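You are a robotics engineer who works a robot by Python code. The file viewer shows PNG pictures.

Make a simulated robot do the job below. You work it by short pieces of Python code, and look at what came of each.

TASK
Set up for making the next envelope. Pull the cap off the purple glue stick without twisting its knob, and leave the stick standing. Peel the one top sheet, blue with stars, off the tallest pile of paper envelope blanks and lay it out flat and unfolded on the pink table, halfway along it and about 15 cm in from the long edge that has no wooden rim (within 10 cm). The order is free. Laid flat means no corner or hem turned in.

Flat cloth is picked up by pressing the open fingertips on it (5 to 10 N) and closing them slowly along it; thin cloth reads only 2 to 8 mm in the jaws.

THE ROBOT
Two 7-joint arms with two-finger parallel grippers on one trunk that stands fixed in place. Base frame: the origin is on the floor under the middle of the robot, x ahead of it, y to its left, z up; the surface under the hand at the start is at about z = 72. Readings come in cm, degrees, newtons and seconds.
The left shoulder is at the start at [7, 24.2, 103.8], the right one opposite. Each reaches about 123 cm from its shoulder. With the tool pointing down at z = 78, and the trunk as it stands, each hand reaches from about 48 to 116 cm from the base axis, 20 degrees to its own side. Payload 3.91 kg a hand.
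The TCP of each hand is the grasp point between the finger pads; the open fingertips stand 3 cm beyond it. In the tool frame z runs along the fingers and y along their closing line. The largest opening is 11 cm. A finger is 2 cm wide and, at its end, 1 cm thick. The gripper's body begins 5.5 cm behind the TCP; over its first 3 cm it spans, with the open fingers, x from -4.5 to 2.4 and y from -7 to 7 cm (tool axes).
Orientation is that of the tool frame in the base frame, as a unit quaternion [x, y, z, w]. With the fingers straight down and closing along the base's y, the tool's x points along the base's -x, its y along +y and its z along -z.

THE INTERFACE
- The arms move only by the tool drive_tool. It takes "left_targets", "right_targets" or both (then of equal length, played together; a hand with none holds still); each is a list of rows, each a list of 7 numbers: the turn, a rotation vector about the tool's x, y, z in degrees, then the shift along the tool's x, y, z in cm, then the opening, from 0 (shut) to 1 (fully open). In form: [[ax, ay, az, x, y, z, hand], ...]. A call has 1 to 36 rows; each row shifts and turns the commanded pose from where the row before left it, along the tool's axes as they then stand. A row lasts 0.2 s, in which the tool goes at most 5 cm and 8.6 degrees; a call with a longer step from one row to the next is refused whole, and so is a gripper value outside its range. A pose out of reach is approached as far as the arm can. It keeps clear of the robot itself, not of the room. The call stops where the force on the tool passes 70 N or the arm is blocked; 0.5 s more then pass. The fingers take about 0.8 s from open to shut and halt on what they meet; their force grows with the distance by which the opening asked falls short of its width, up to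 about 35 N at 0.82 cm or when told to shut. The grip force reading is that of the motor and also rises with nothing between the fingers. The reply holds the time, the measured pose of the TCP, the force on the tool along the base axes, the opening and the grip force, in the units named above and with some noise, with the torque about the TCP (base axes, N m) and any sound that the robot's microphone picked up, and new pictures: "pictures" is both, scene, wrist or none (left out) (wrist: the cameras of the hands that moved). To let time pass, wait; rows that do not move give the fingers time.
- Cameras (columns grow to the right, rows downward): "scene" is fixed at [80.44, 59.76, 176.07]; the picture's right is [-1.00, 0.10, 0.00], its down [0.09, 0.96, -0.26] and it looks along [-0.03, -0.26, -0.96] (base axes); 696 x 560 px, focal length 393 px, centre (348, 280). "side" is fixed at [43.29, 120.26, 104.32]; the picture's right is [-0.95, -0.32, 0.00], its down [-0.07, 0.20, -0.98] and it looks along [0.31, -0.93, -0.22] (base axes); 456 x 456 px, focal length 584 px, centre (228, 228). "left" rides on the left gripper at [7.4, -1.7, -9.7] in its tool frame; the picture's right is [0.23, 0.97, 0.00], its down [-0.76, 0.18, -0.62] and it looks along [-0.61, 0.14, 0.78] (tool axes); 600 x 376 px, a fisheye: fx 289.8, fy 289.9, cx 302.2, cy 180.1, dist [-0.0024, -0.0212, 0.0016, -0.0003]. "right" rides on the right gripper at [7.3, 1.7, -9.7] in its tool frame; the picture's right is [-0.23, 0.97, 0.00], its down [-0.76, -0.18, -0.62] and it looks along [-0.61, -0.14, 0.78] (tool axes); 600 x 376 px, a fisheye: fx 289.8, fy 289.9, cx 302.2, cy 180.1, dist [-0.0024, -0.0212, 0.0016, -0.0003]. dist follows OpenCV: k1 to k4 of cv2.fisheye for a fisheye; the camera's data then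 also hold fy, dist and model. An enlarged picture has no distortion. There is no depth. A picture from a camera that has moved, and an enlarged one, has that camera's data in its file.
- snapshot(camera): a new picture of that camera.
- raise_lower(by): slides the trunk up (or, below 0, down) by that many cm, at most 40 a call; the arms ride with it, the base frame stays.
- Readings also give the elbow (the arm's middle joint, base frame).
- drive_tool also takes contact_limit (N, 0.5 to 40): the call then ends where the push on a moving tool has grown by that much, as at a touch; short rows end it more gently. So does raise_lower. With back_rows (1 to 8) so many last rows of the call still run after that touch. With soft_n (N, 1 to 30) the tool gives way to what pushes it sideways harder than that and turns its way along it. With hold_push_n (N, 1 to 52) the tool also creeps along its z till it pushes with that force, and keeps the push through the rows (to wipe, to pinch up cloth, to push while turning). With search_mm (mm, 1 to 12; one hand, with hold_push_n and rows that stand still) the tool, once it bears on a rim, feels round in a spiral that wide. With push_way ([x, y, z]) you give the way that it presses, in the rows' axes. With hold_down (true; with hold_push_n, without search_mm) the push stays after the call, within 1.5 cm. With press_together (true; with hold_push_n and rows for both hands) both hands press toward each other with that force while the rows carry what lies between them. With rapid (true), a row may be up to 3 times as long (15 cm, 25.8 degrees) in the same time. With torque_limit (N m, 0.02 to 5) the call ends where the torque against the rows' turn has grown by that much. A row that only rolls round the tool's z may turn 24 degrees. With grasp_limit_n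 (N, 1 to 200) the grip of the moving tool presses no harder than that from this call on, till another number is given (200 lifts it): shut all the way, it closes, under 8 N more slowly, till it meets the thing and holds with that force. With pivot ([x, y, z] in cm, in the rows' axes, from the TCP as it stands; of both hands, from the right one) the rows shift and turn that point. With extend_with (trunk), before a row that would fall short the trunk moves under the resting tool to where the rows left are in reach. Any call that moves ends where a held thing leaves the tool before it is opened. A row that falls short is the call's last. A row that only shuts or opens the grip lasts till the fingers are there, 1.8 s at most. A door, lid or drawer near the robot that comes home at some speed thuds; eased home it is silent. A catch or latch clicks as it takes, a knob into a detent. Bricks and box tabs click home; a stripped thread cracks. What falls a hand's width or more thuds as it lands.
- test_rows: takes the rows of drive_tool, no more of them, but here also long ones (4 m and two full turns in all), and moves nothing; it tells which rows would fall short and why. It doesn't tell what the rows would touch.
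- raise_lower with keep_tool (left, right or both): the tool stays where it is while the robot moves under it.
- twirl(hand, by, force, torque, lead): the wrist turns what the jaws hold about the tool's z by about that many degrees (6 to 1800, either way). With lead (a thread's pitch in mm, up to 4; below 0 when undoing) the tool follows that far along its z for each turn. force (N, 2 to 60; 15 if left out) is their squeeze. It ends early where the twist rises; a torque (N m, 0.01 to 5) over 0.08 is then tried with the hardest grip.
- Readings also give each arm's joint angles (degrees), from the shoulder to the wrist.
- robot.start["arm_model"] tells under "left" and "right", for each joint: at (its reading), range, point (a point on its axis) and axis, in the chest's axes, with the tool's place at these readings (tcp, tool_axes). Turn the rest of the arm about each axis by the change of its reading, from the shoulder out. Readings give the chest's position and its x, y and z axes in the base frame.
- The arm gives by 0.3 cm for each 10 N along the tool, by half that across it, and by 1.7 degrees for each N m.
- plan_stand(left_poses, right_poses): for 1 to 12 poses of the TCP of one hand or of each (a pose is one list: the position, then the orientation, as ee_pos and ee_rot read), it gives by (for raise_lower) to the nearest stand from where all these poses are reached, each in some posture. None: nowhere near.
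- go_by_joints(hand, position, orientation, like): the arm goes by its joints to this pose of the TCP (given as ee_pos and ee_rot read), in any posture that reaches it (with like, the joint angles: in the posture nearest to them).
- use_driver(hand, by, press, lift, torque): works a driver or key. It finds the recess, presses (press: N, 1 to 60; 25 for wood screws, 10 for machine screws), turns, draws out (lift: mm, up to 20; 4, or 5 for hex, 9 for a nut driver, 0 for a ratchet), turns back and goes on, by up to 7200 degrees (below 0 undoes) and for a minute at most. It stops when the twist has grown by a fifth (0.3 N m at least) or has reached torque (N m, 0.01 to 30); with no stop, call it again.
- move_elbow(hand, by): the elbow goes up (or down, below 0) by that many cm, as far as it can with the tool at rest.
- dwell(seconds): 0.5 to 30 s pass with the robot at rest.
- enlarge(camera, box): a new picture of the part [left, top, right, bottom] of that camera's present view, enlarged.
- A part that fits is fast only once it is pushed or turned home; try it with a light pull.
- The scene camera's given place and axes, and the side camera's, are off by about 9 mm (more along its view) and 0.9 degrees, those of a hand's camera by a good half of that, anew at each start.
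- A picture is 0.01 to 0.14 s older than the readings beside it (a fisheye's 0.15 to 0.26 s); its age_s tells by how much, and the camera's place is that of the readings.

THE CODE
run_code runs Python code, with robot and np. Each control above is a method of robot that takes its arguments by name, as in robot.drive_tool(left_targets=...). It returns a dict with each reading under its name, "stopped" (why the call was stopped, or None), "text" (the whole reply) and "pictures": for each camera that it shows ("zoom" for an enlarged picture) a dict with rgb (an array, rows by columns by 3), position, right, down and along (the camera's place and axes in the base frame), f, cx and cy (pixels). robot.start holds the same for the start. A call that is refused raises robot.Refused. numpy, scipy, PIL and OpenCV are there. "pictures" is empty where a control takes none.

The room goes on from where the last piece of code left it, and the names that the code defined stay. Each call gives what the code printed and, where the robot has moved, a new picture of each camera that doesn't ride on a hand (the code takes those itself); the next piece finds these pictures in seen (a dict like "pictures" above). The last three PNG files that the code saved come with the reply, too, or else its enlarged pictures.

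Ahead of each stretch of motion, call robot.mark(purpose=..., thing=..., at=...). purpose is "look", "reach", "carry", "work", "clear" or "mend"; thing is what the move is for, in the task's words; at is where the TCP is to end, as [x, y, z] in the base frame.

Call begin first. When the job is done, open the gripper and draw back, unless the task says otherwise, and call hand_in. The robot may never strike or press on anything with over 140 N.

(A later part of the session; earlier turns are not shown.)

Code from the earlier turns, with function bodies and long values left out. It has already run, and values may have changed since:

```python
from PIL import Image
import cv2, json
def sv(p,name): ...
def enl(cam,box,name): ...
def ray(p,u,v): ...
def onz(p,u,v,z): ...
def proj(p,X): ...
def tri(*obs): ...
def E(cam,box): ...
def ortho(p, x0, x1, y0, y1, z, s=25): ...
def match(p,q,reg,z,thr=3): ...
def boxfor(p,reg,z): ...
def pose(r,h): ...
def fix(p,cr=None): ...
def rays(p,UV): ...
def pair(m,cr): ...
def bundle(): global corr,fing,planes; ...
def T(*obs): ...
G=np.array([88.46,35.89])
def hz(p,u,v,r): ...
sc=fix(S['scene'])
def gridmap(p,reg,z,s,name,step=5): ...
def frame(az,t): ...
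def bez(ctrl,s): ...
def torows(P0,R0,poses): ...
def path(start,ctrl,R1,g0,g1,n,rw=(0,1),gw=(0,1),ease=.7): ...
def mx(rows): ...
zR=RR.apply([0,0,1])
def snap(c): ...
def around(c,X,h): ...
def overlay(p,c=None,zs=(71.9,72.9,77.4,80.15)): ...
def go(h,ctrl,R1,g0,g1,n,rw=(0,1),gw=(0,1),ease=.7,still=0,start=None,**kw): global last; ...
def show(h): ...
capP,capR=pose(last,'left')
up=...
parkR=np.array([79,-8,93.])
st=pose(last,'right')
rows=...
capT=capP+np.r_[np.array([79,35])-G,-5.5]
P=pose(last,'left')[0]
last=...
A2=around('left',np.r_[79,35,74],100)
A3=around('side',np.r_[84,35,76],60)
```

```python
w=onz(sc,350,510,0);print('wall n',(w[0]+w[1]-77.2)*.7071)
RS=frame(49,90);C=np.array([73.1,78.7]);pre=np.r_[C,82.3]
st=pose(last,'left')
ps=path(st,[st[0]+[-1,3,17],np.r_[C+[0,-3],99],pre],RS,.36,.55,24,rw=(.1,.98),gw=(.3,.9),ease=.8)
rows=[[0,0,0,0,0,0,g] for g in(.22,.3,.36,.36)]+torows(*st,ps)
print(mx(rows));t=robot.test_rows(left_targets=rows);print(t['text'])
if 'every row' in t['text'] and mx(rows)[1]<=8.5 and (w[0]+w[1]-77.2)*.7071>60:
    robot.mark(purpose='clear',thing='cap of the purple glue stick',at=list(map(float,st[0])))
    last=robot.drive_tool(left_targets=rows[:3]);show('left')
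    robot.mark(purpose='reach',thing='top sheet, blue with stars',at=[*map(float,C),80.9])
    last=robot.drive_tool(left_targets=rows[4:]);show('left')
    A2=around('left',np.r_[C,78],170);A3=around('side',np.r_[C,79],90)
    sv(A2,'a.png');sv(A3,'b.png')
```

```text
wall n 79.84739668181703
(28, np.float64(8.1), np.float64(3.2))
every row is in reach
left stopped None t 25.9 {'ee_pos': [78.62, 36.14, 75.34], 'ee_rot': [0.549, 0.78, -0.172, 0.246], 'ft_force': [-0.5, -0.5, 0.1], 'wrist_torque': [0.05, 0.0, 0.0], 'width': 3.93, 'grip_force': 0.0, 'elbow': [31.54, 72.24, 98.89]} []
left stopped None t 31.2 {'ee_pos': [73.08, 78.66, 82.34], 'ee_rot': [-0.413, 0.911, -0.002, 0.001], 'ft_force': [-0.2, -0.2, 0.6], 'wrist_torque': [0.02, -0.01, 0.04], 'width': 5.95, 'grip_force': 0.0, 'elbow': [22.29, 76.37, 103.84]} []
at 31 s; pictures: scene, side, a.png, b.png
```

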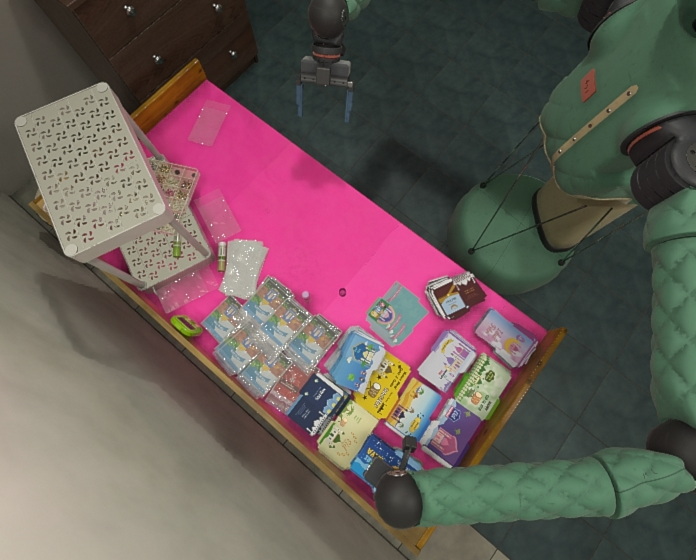

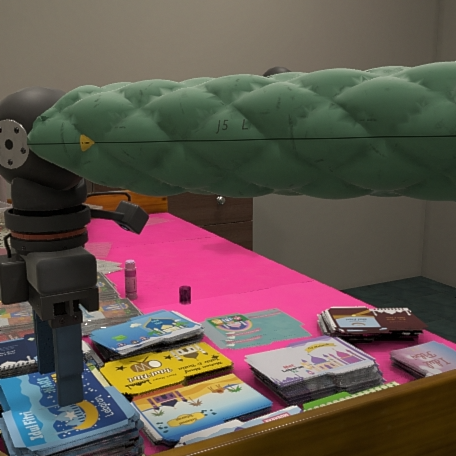

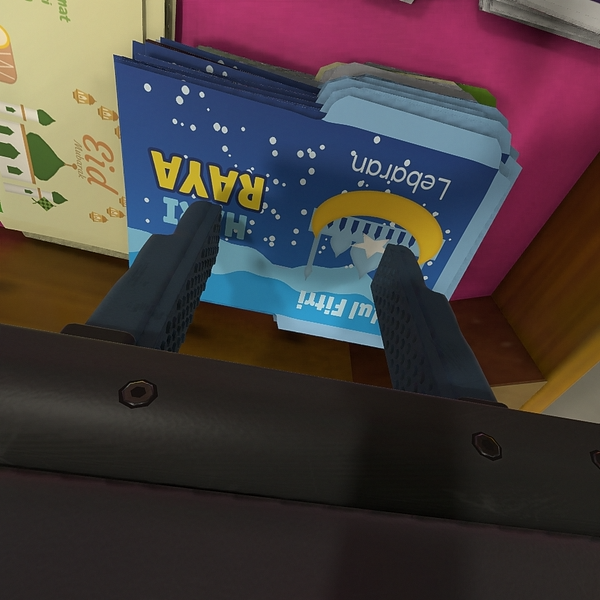

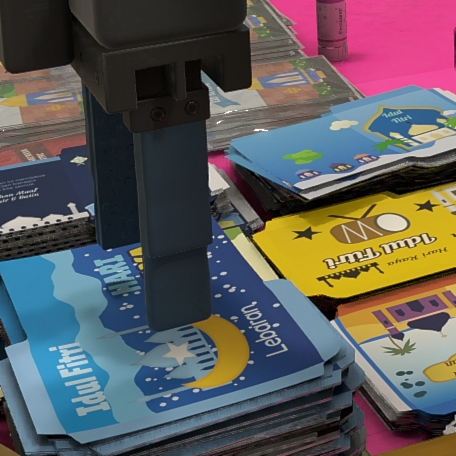

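```python
last=robot.drive_tool(left_targets=[[0,0,0,0,0,d,.55] for d in [.4,.4,.25,.15,.1,.1,.1,.1,.1,.1,.1]],contact_limit=4);show('left')
robot.mark(purpose='work',thing='top sheet, blue with stars',at=last['left_ee_pos'] if isinstance(last['left_ee_pos'],list) else list(map(float,last['left_ee_pos'])))
last=robot.drive_tool(left_targets=[[0,0,0,0,0,0,float(g)] for g in [.55,.55,.55,*np.linspace(.52,.31,8)]],hold_push_n=6,grasp_limit_n=200);show('left')
A2=around('left',np.r_[C,78],170);A3=around('side',np.r_[C,79],90)
sv(A2,'a.png');sv(A3,'b.png')
```

```text
left stopped stopped in row 11 (left hand): the force on the tool changed by as much as was asked; the commanded pose now lies on the row's line, as far along as the tool got t 33.8 {'ee_pos': [73.0, 78.62, 80.92], 'ee_rot': [-0.413, 0.911, -0.001, 0.001], 'ft_force': [0.1, -0.1, 1.4], 'wrist_torque': [0.05, 0.06, 0.0], 'width': 5.95, 'grip_force': 0.0, 'elbow': [22.08, 76.49, 103.44]} []
left stopped None t 36.1 {'ee_pos': [73.12, 78.68, 81.05], 'ee_rot': [-0.413, 0.911, -0.002, 0.0], 'ft_force': [-0.6, 0.2, 6.8], 'wrist_torque': [-0.01, 0.04, -0.02], 'width': 3.34, 'grip_force': 1.1, 'elbow': [22.42, 76.25, 103.59]} []
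at 36 s; pictures: scene, side, a.png, b.png
```

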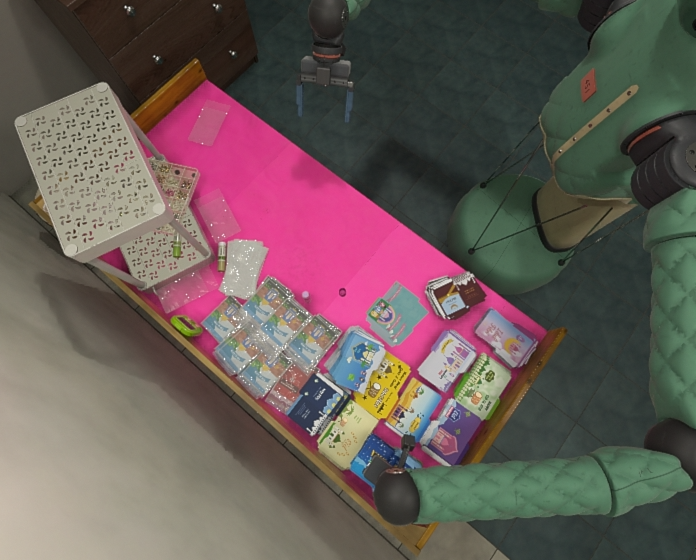

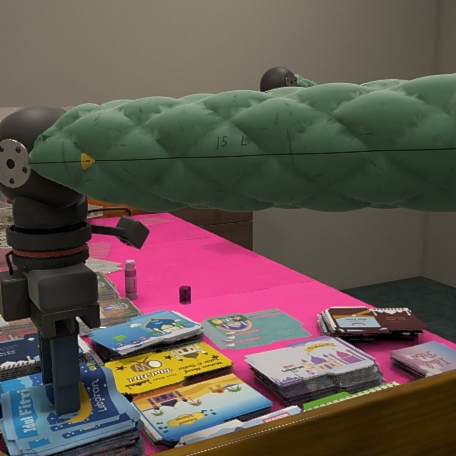

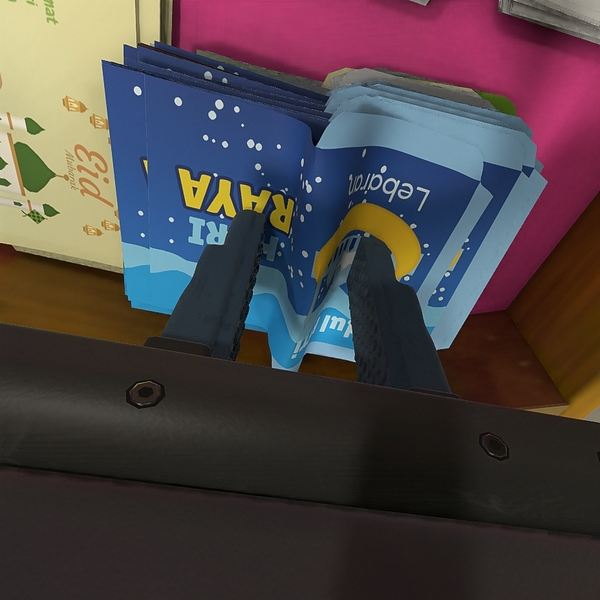

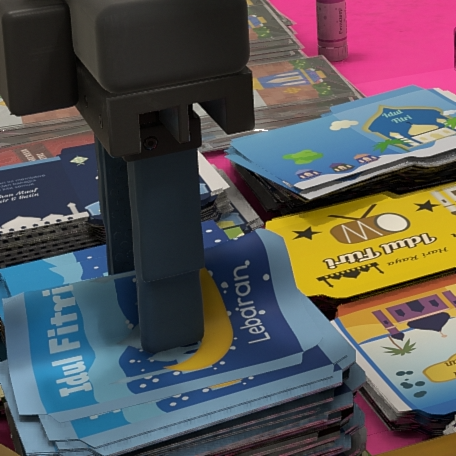

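```python
last=robot.drive_tool(left_targets=[[0,0,0,0,0,0,float(g)] for g in [.28,.25,.22,.19,.16,.13,.10,.06,0,0]],hold_push_n=6,grasp_limit_n=15);show('left')
A2=around('left',np.r_[C,78],170);A3=around('side',np.r_[C,79],90)
sv(A2,'a.png');sv(A3,'b.png')
```

```text
left stopped None t 40.2 {'ee_pos': [73.12, 78.71, 81.1], 'ee_rot': [-0.413, 0.911, -0.003, 0.003], 'ft_force': [1.2, -1.0, 5.9], 'wrist_torque': [-0.09, -0.04, -0.02], 'width': 0.2, 'grip_force': 13.0, 'elbow': [22.41, 76.42, 103.39]} []
at 40 s; pictures: scene, side, a.png, b.png
```

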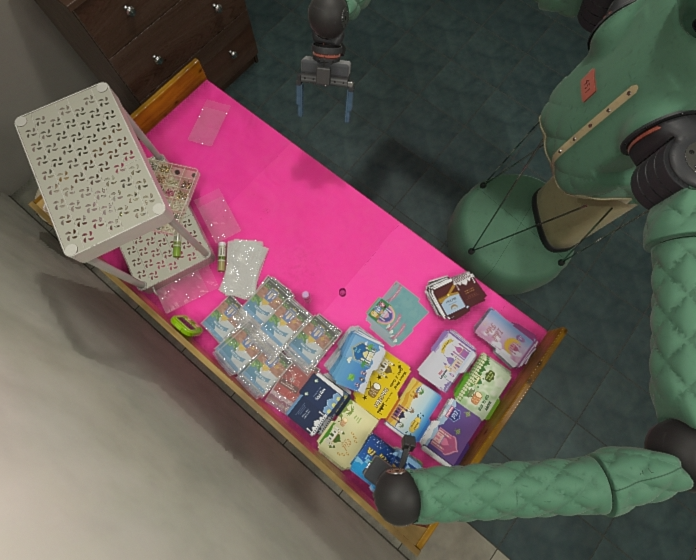

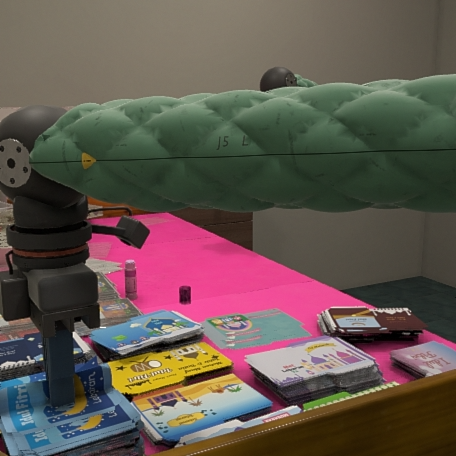

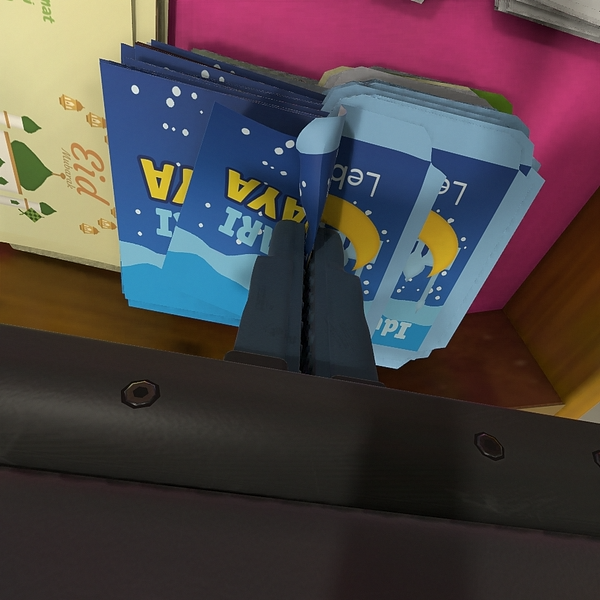

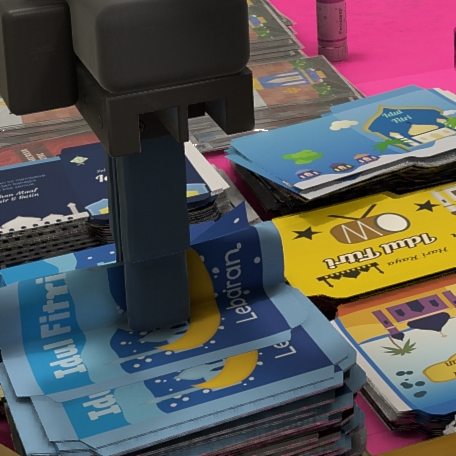

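```python
Tg=np.array([81.3,17.0])
robot.mark(purpose='carry',thing='top sheet, blue with stars',at=[81.3,17.0,75.0])
P=pose(last,'left')[0]
go('left',[P+[0,0,6],P+[0,-1.5,9]],RS,0,0,7,ease=1)
A2=around('left',pose(last,'left')[0]-[0,0,3],170);A3=around('side',np.r_[C,83],100)
sv(A2,'a.png');sv(A3,'b.png')
```

```text
left stopped None t 42.2 {'ee_pos': [73.2, 77.15, 89.64], 'ee_rot': [-0.417, 0.909, 0.002, -0.001], 'ft_force': [-1.1, -0.2, -0.1], 'wrist_torque': [-0.02, 0.04, 0.02], 'width': 0.19, 'grip_force': 12.7, 'elbow': [22.54, 76.26, 104.64]} []
at 42 s; pictures: scene, side, a.png, b.png
```

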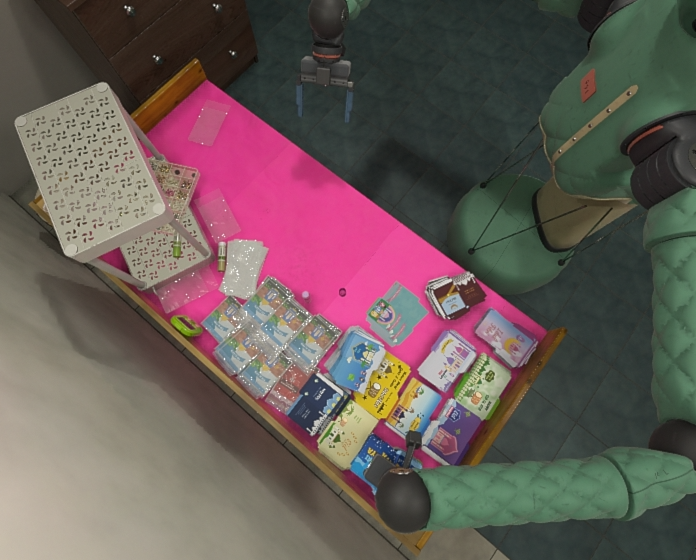

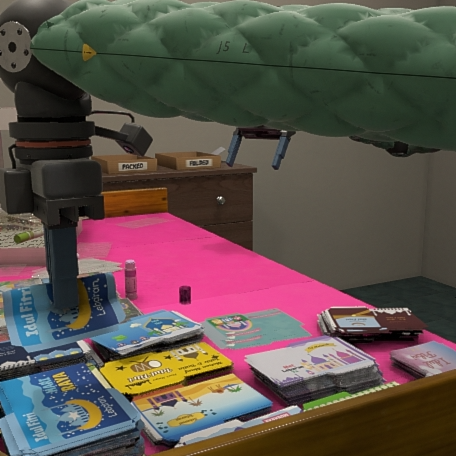

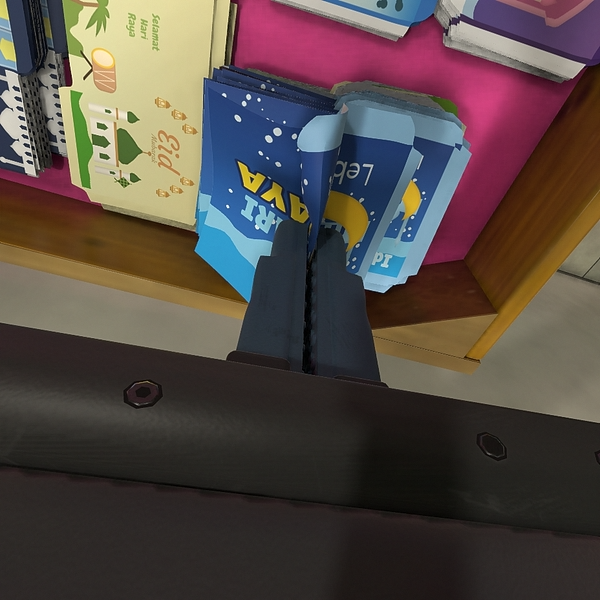

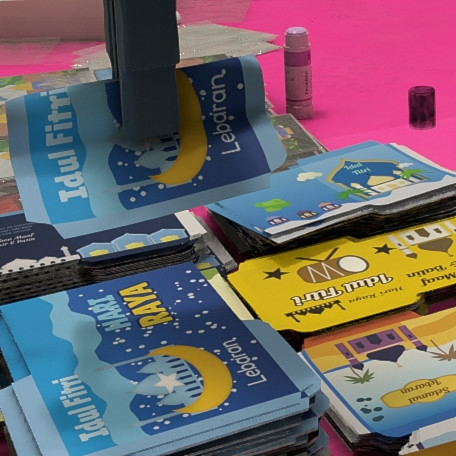

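```python
st=pose(last,'left');RT=frame(45,90)
ps=path(st,[[75,50,92],np.r_[Tg+[-2,4],94],np.r_[Tg,90],np.r_[Tg,76.2]],RT,0,0,26,ease=.95)
rows=torows(*st,ps);print(mx(rows));t=robot.test_rows(left_targets=rows);print(t['text'])
print([p[0].round(0).tolist() for p in ps[12::2]])
if 'every row' in t['text']:
    last=robot.drive_tool(left_targets=rows);show('left')
    A2=around('left',pose(last,'left')[0]-[0,0,3],170);A3=around('side',np.r_[Tg,75],55);A1=around('right',np.r_[Tg,73],90)
    Image.fromarray(np.hstack([A2['rgb'],A1['rgb'][::-1,::-1]])).save('a.png');sv(A3,'b.png')
```

```text
(26, np.float64(0.2), np.float64(4.0))
every row is in reach
[[77.0, 42.0, 92.0], [78.0, 34.0, 92.0], [79.0, 27.0, 90.0], [80.0, 21.0, 88.0], [81.0, 18.0, 83.0], [81.0, 17.0, 79.0], [81.0, 17.0, 77.0]]
left stopped None t 47.8 {'ee_pos': [81.06, 17.0, 75.95], 'ee_rot': [-0.384, 0.923, 0.001, 0.001], 'ft_force': [-0.6, -0.1, -0.6], 'wrist_torque': [-0.01, -0.02, 0.02], 'width': 0.19, 'grip_force': 12.9, 'elbow': [50.18, 56.66, 100.47]} []
at 48 s; pictures: scene, side, a.png, b.png
```

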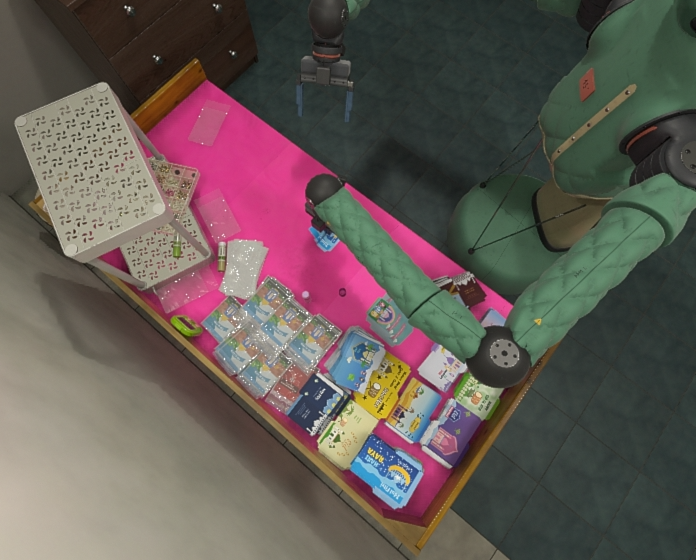

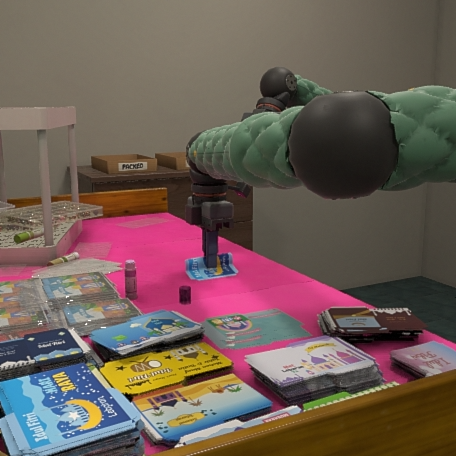

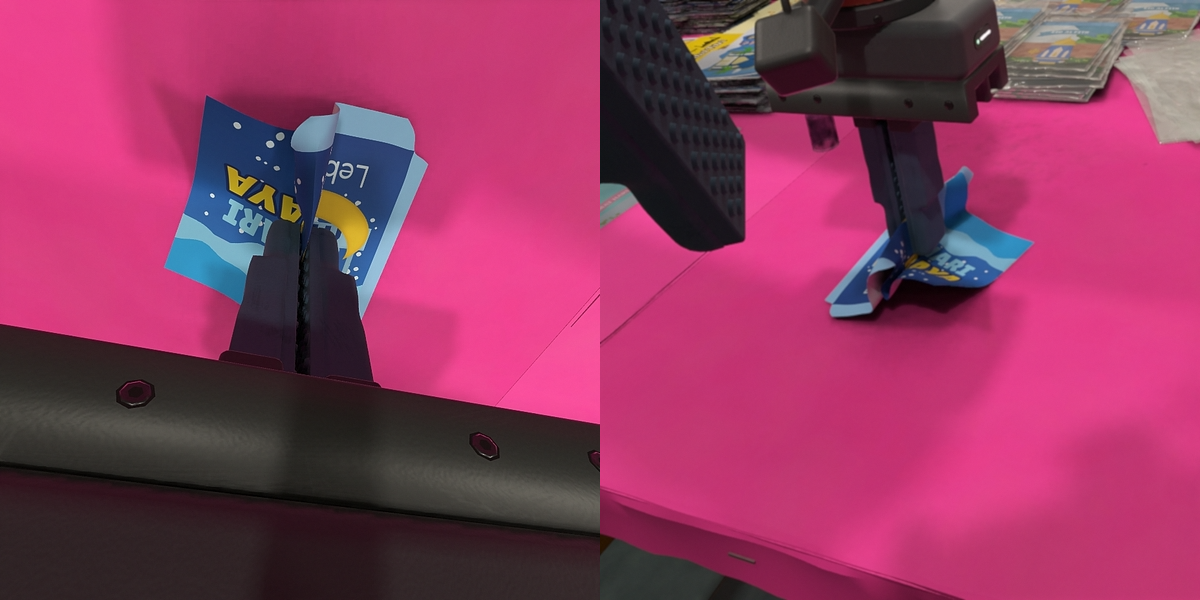

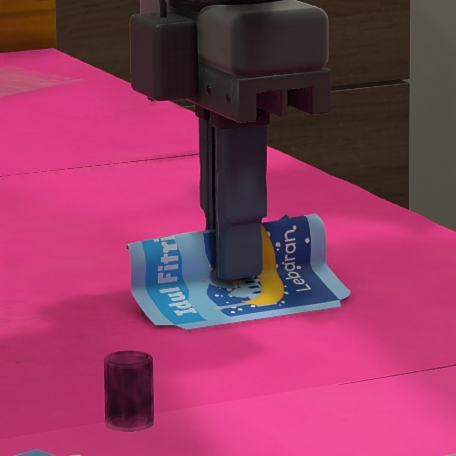

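```python
last=robot.drive_tool(left_targets=[[0,0,0,0,0,d,0] for d in [.3,.2,.15,.1,.1,.1,.1,.1,.1]],contact_limit=3.5);show('left')
robot.mark(purpose='work',thing='top sheet, blue with stars',at=[81.3,17.0,75.0])
last=robot.drive_tool(left_targets=[[0,0,0,0,0,0,float(g)] for g in [0,*np.linspace(.05,.53,13)]],hold_push_n=3);show('left')
A2=around('left',pose(last,'left')[0]-[0,0,3],170);A3=around('side',np.r_[Tg,75],55);A1=around('right',np.r_[Tg,73],90)
Image.fromarray(np.hstack([A2['rgb'],A1['rgb'][::-1,::-1]])).save('a.png');sv(A3,'b.png')
```

```text
left stopped stopped in row 9 (left hand): the force on the tool changed by as much as was asked; the commanded pose now lies on the row's line, as far along as the tool got t 50.1 {'ee_pos': [81.22, 16.98, 75.21], 'ee_rot': [-0.384, 0.923, 0.0, 0.001], 'ft_force': [0.7, -0.8, 0.5], 'wrist_torque': [0.01, 0.0, 0.05], 'width': 0.19, 'grip_force': 12.6, 'elbow': [50.2, 56.63, 100.06]} []
left stopped None t 53.1 {'ee_pos': [81.11, 16.87, 75.02], 'ee_rot': [-0.383, 0.924, 0.001, 0.0], 'ft_force': [-0.6, 0.5, 2.4], 'wrist_torque': [-0.09, -0.04, -0.01], 'width': 5.77, 'grip_force': 0.1, 'elbow': [50.48, 56.72, 100.0]} []
at 53 s; pictures: scene, side, a.png, b.png
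```

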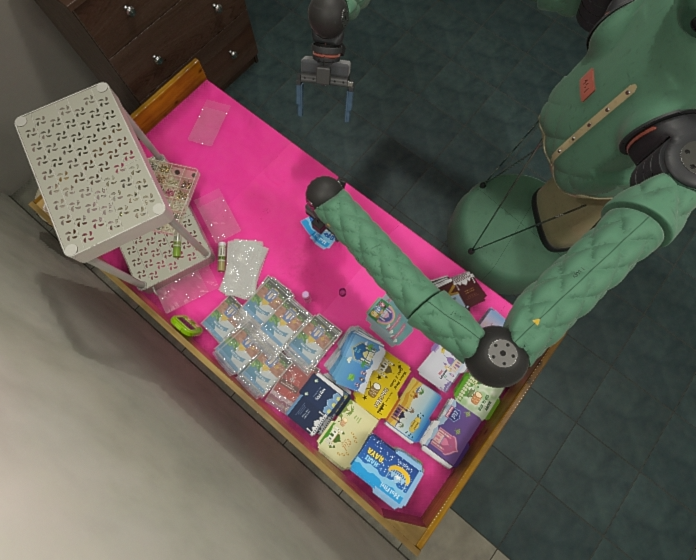

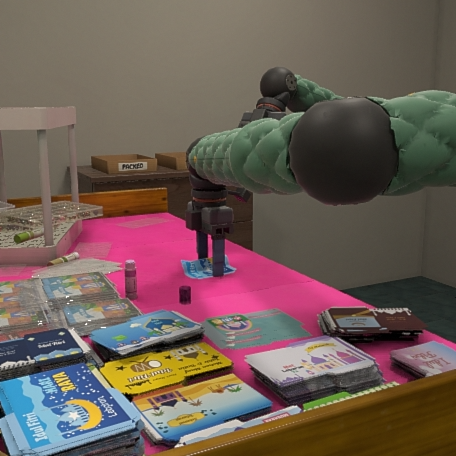

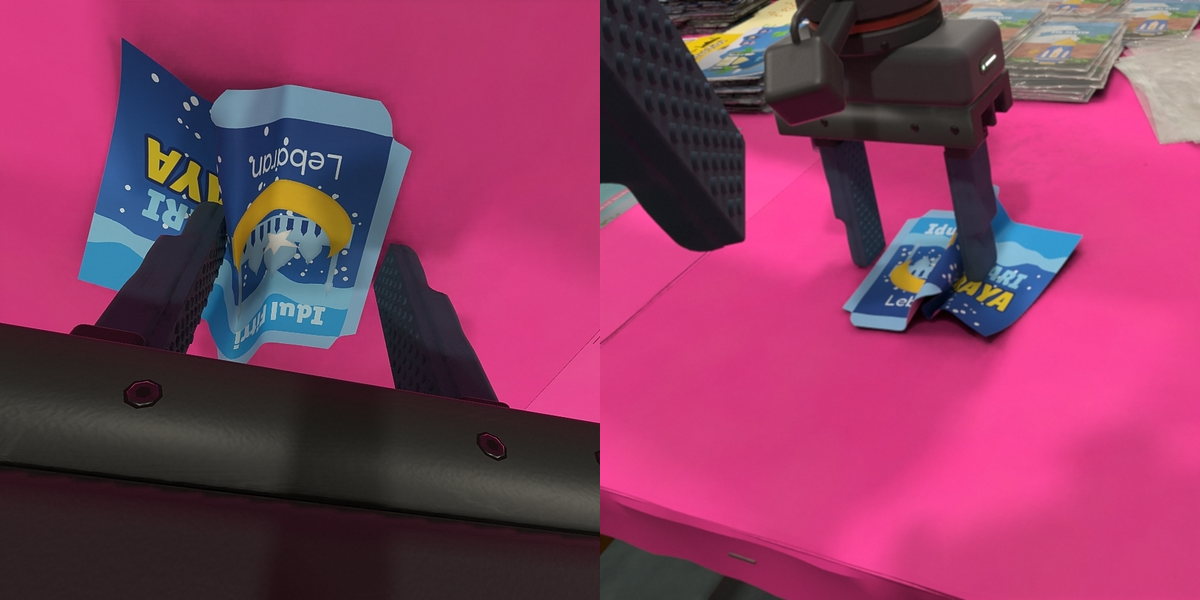

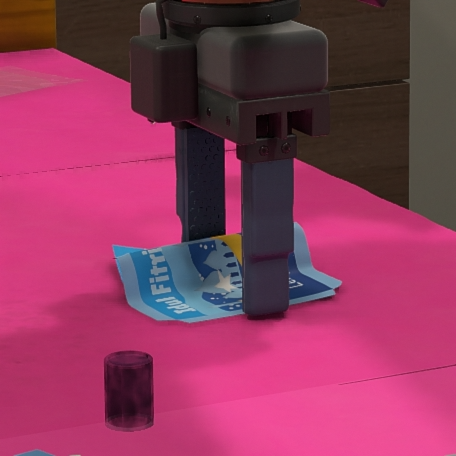

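```python
P,R=pose(last,'left');ft=P+R.apply([0,-3,2.5])
A2=around('left',ft,60);A3=around('side',ft,30);A1=around('right',ft,40)
Image.fromarray(np.hstack([A2['rgb'],A1['rgb'][::-1,::-1]])).save('a.png');sv(A3,'b.png');sv(around('scene',ft,30),'c.png')
```

```text
at 53 s; pictures: a.png, b.png, c.png
```

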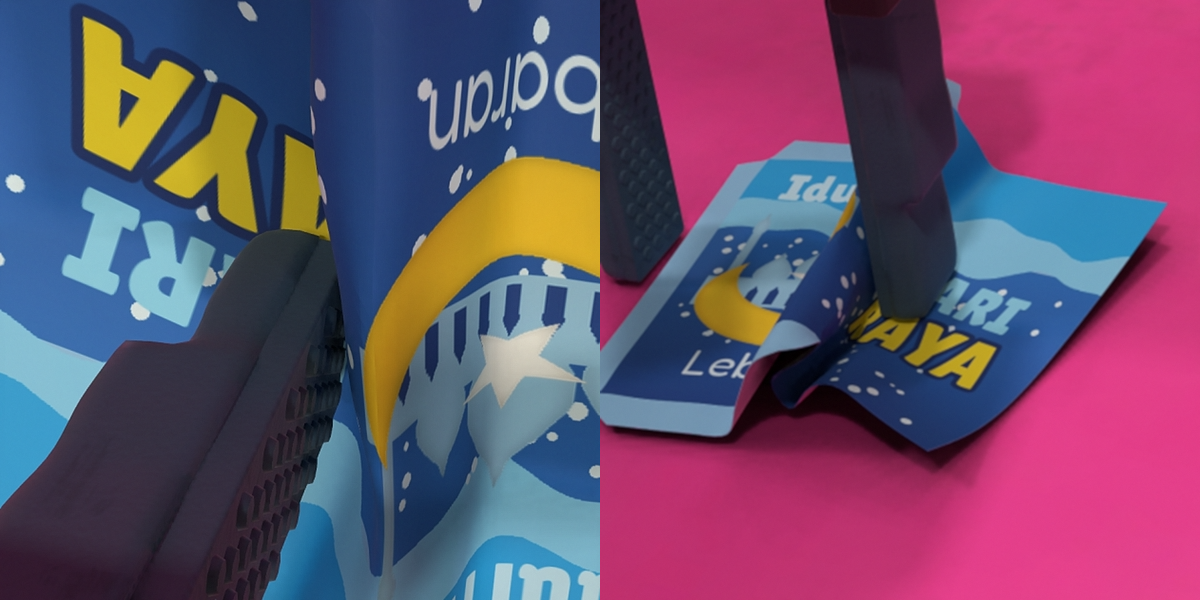

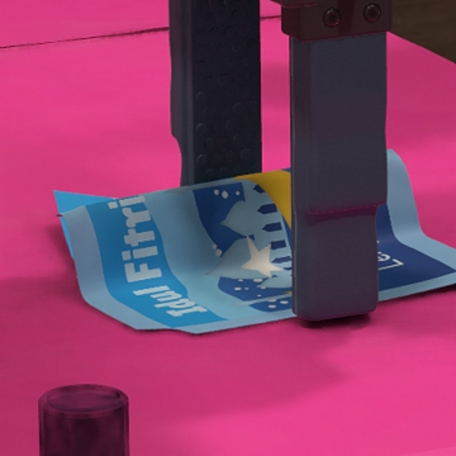

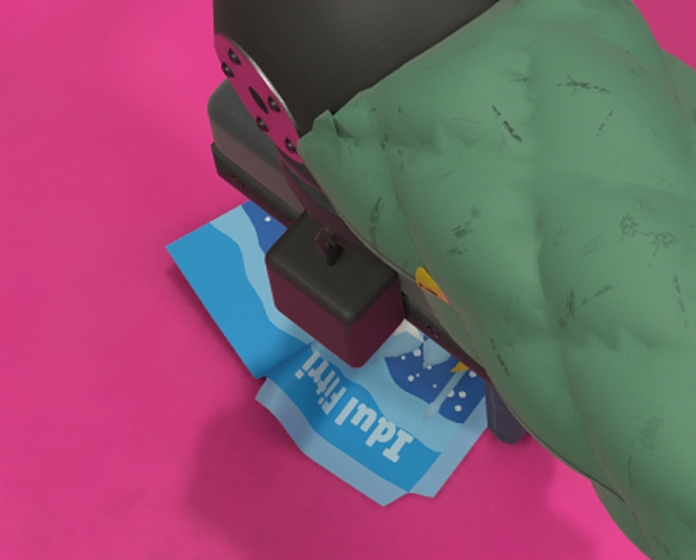

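```python
P,R=pose(last,'left')
robot.mark(purpose='clear',thing='top sheet, blue with stars',at=list(map(float,P+[0,0,3.5])))
last=robot.drive_tool(left_targets=[[0,0,0,0,y,z,.53] for y,z in [(0,-.3),(0,-.6),(-.1,-.9),(-.2,-.9),(-.2,-.6),(-.1,-.2)]]);show('left')
def look():
    A2=around('left',np.r_[Tg+[1.4,-1.4],72],150);A3=around('side',np.r_[Tg,74],45);A1=around('right',np.r_[Tg+[1.4,-1.4],73],70)
    Image.fromarray(np.hstack([A2['rgb'],A1['rgb'][::-1,::-1]])).save('a.png');sv(A3,'b.png');return A1,A2,A3
A1,A2,A3=look()
```

```text
left stopped None t 54.7 {'ee_pos': [81.47, 16.45, 78.47], 'ee_rot': [-0.383, 0.924, 0.002, 0.0], 'ft_force': [0.1, 0.3, -0.3], 'wrist_torque': [-0.03, -0.04, 0.0], 'width': 5.79, 'grip_force': 0.1, 'elbow': [50.38, 56.49, 101.34]} []
at 55 s; pictures: scene, side, a.png, b.png
```

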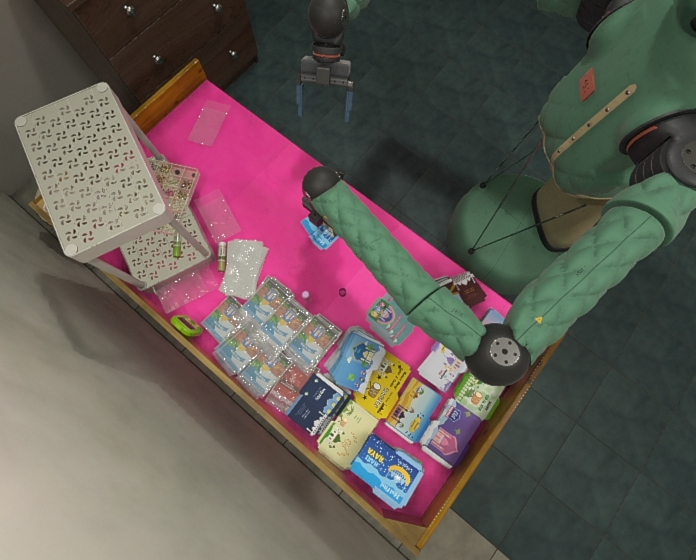

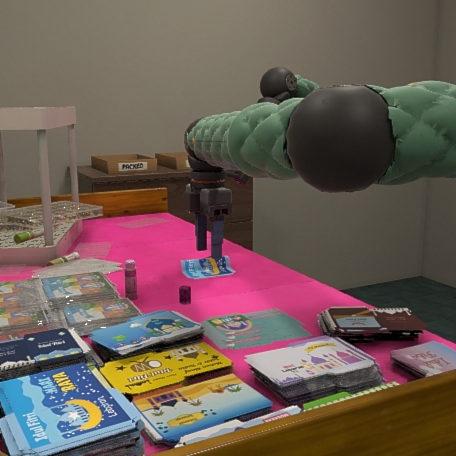

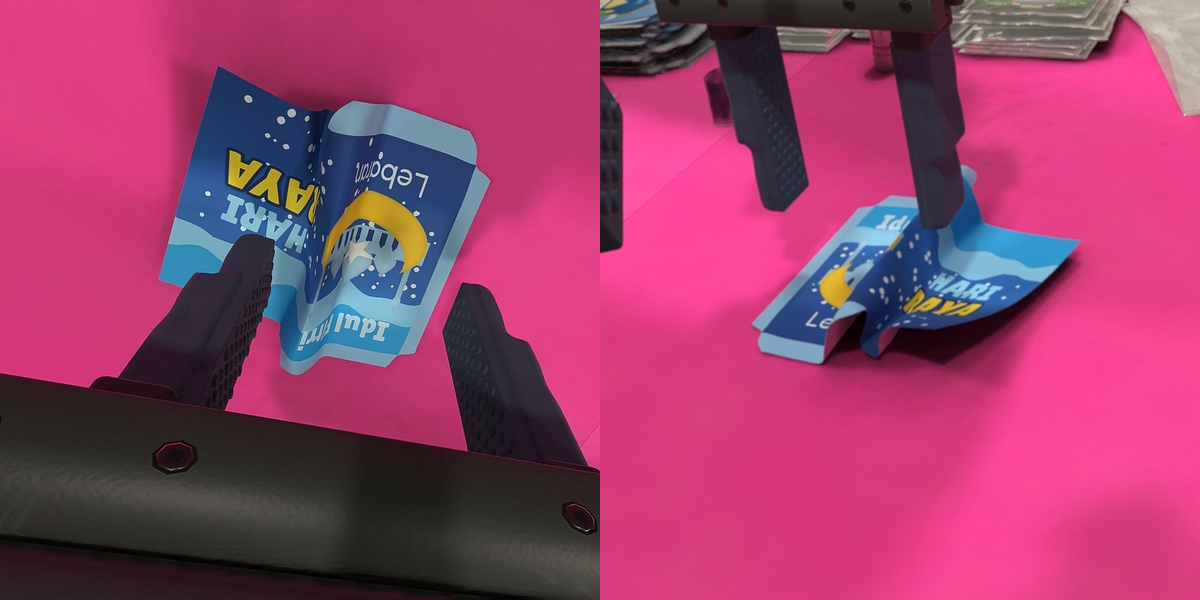

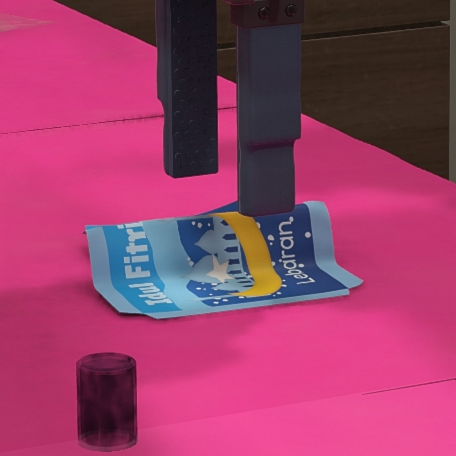

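```python
O=np.r_[Tg,71.85];ex=RT.apply([1,0,0]);ey=RT.apply([0,1,0])
def loc(X): d=np.array(X)-O;return np.array([d@ex,d@ey,d[2]]).round(2)
def W(x,y,z): return O+x*ex+y*ey+[0,0,z]
rv=lambda U,V:(A1,1199-U,599-V)
for n,a,b in [('dark',(218,67),(970,321)),('light',(159,279),(1080,240)),('flapN',(491,180),(752,325)),('flapF',(414,352),(860,207)),('ridgeN',(345,104),(858,311)),('ridgeF',(292,374),(968,168)),('A',(233,152),(962,314)),('I',(222,222),(1000,287))]:
    X,e=T((A2,*a),rv(*b));print(n,loc(X),e)
print('star',loc(T((A2,356,252),(A3,216,270))[0]),T((A2,356,252),(A3,216,270))[1])
print('tcp',loc(pose(last,'left')[0]))
a=A2['rgb'].copy();q=fix(A2)
for x in range(-6,7,2):
    for y in range(-9,6):
        u,v=proj(q,W(x,y,.1));cv2.circle(a,(int(u),int(v)),2,(0,255,0),-1)
        if x==6: cv2.putText(a,str(y),(int(u)-6,int(v)-6),0,.4,(255,255,255),1)
        if y==5: cv2.putText(a,str(x),(int(u)+6,int(v)),0,.4,(255,255,255),1)
Image.fromarray(a).resize((1000,1000),Image.LANCZOS).save('g.png')
sv({'rgb':around('right',W(0,-2,1),42)['rgb'][::-1,::-1]},'r.png')
```

```text
dark [ 4.61 -6.01  2.32] [0.45, 0.45]
light [-2.48 -8.01  1.15] [0.09, 0.09]
flapN [3.61 3.25 0.17] [0.07, 0.07]
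flapF [-4.05  2.72  0.39] [0.05, 0.05]
ridgeN [ 4.85 -2.29  2.57] [0.11, 0.11]
ridgeF [-4.96 -2.43  2.33] [0.1, 0.1]
A [ 2.77 -5.32  1.42] [0.11, 0.11]
I [ 0.23 -5.73  0.77] [0.18, 0.18]
star [-0.11 -0.93  0.41] [0.07, 0.07]
tcp [ 0.27 -0.51  6.62]
at 55 s; pictures: g.png, r.png
```

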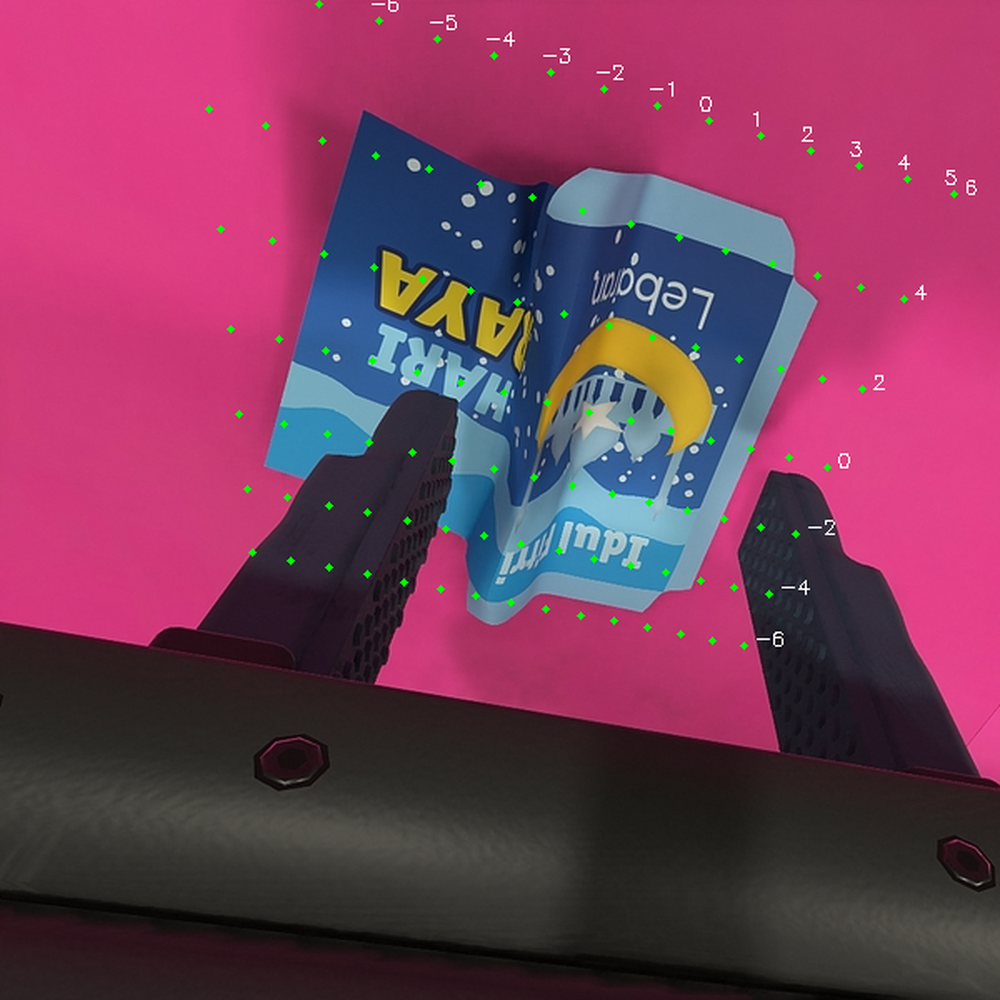

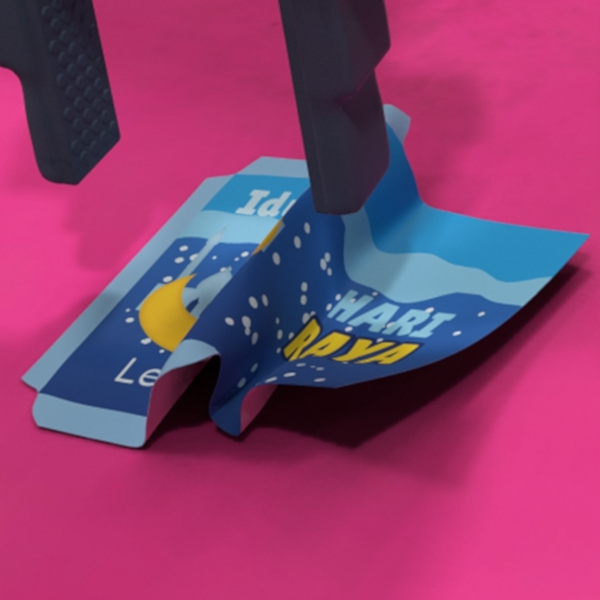

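```python
B0=around('right',W(0,-2,1),42)
last=robot.dwell(seconds=2);show('left')
B1=around('right',W(0,-2,1),42)
Image.fromarray(np.hstack([B0['rgb'][::-1,::-1],B1['rgb'][::-1,::-1]])).save('r.png')
```

```text
left stopped None t 56.7 {'ee_pos': [81.47, 16.45, 78.46], 'ee_rot': [-0.383, 0.924, 0.002, 0.0], 'ft_force': [0.5, 0.3, -0.2], 'wrist_torque': [0.01, -0.01, 0.03], 'width': 5.79, 'grip_force': 0.0, 'elbow': [50.38, 56.49, 101.34]} []
at 57 s; pictures: scene, side, r.png
```

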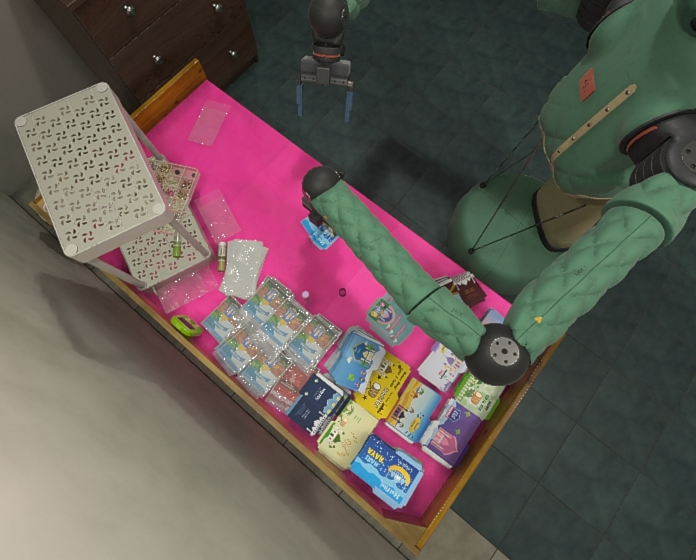

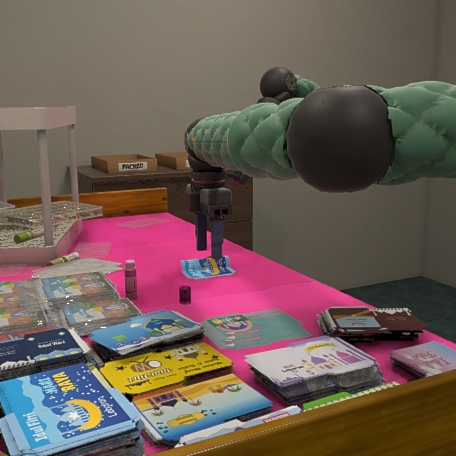

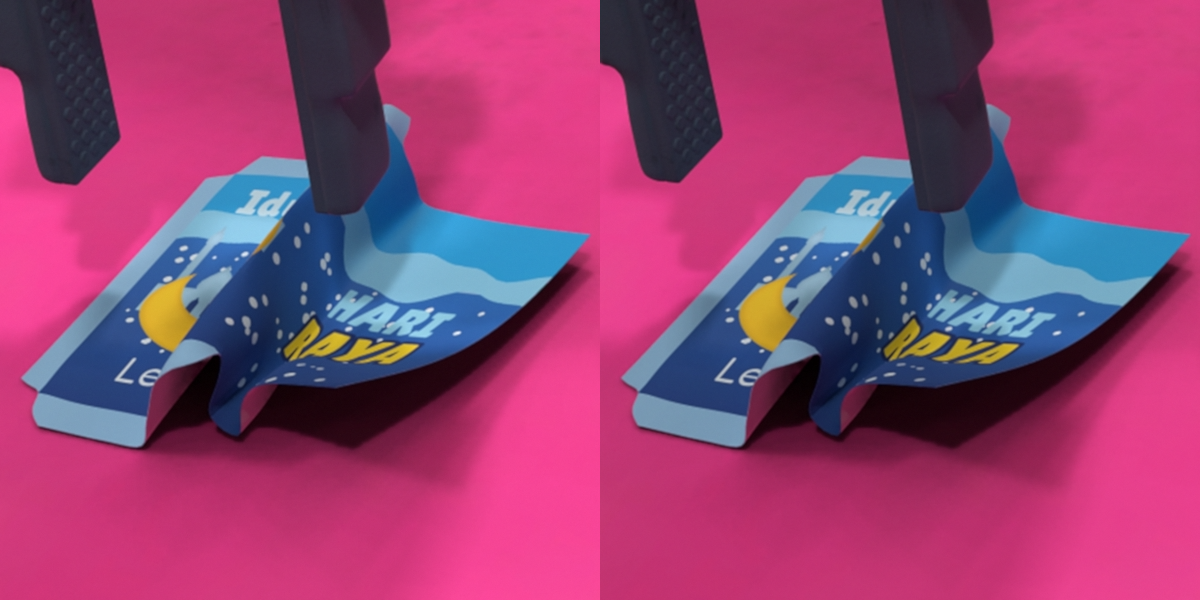

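```python
robot.mark(purpose='mend',thing='top sheet, blue with stars',at=list(map(float,W(.7,-2.1,3.15))))
g=5.2/11
go('left',[W(.7,-2.1,6.5),W(.7,-2.1,6),W(.7,-2.1,3.6)],RT,.53,g,6,gw=(0,.4))
last=robot.drive_tool(left_targets=[[0,0,0,0,0,0,g]]*5,hold_push_n=8);show('left')
print(loc(pose(last,'left')[0]))
A1,A2,A3=look()
```

```text
left stopped None t 58.5 {'ee_pos': [82.36, 15.01, 75.5], 'ee_rot': [-0.383, 0.924, -0.003, -0.001], 'ft_force': [-0.6, 0.9, -0.3], 'wrist_torque': [0.0, -0.04, 0.03], 'width': 5.08, 'grip_force': 0.1, 'elbow': [51.47, 54.8, 99.83]} []
left stopped None t 59.8 {'ee_pos': [82.34, 14.9, 75.04], 'ee_rot': [-0.382, 0.924, 0.001, 0.001], 'ft_force': [-0.4, 0.9, 7.3], 'wrist_torque': [0.0, 0.0, 0.0], 'width': 5.09, 'grip_force': 0.0, 'elbow': [51.58, 54.78, 99.63]} []
[ 0.75 -2.22  3.19]
at 60 s; pictures: scene, side, a.png, b.png
```

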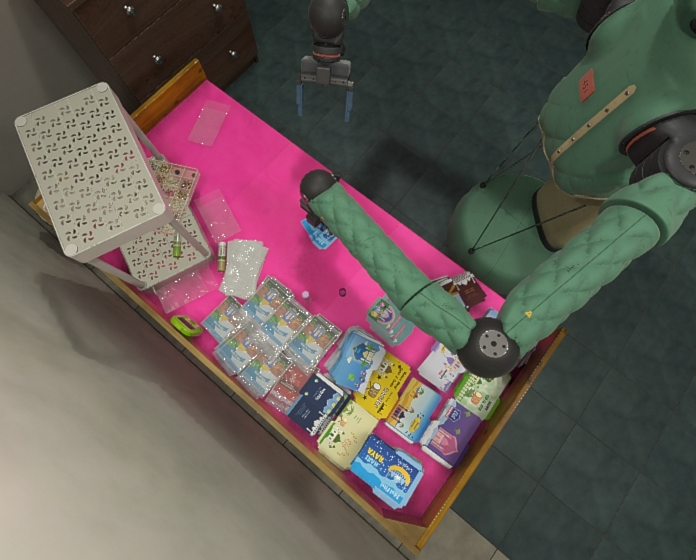

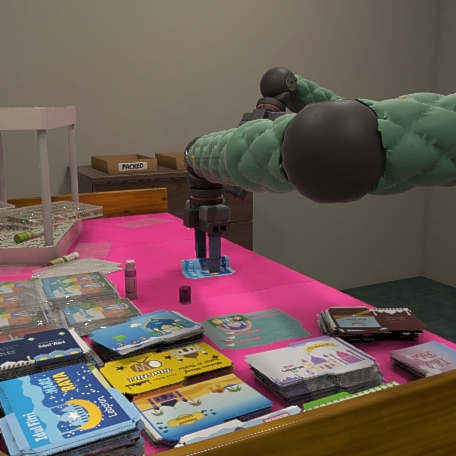

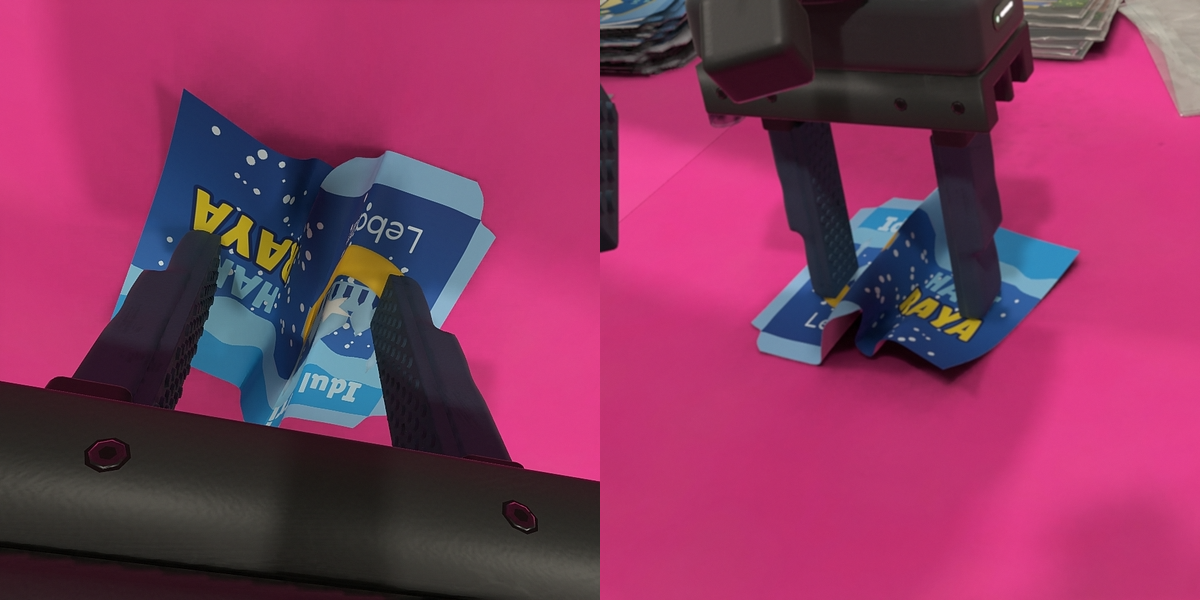

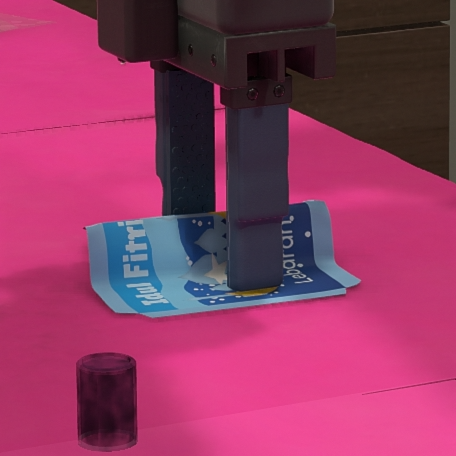

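```python
last=robot.drive_tool(left_targets=[[0,0,0,0,0,0,float(x)] for x in np.linspace(g+.03,.80,10)],hold_push_n=9,grasp_limit_n=200);show('left')
A1,A2,A3=look()
```

```text
left stopped None t 62.2 {'ee_pos': [82.47, 14.99, 75.14], 'ee_rot': [-0.382, 0.924, 0.001, 0.002], 'ft_force': [-0.5, -2.0, 9.8], 'wrist_torque': [0.1, 0.06, -0.01], 'width': 8.78, 'grip_force': 0.0, 'elbow': [51.67, 55.03, 99.5]} []
at 62 s; pictures: scene, side, a.png, b.png
```

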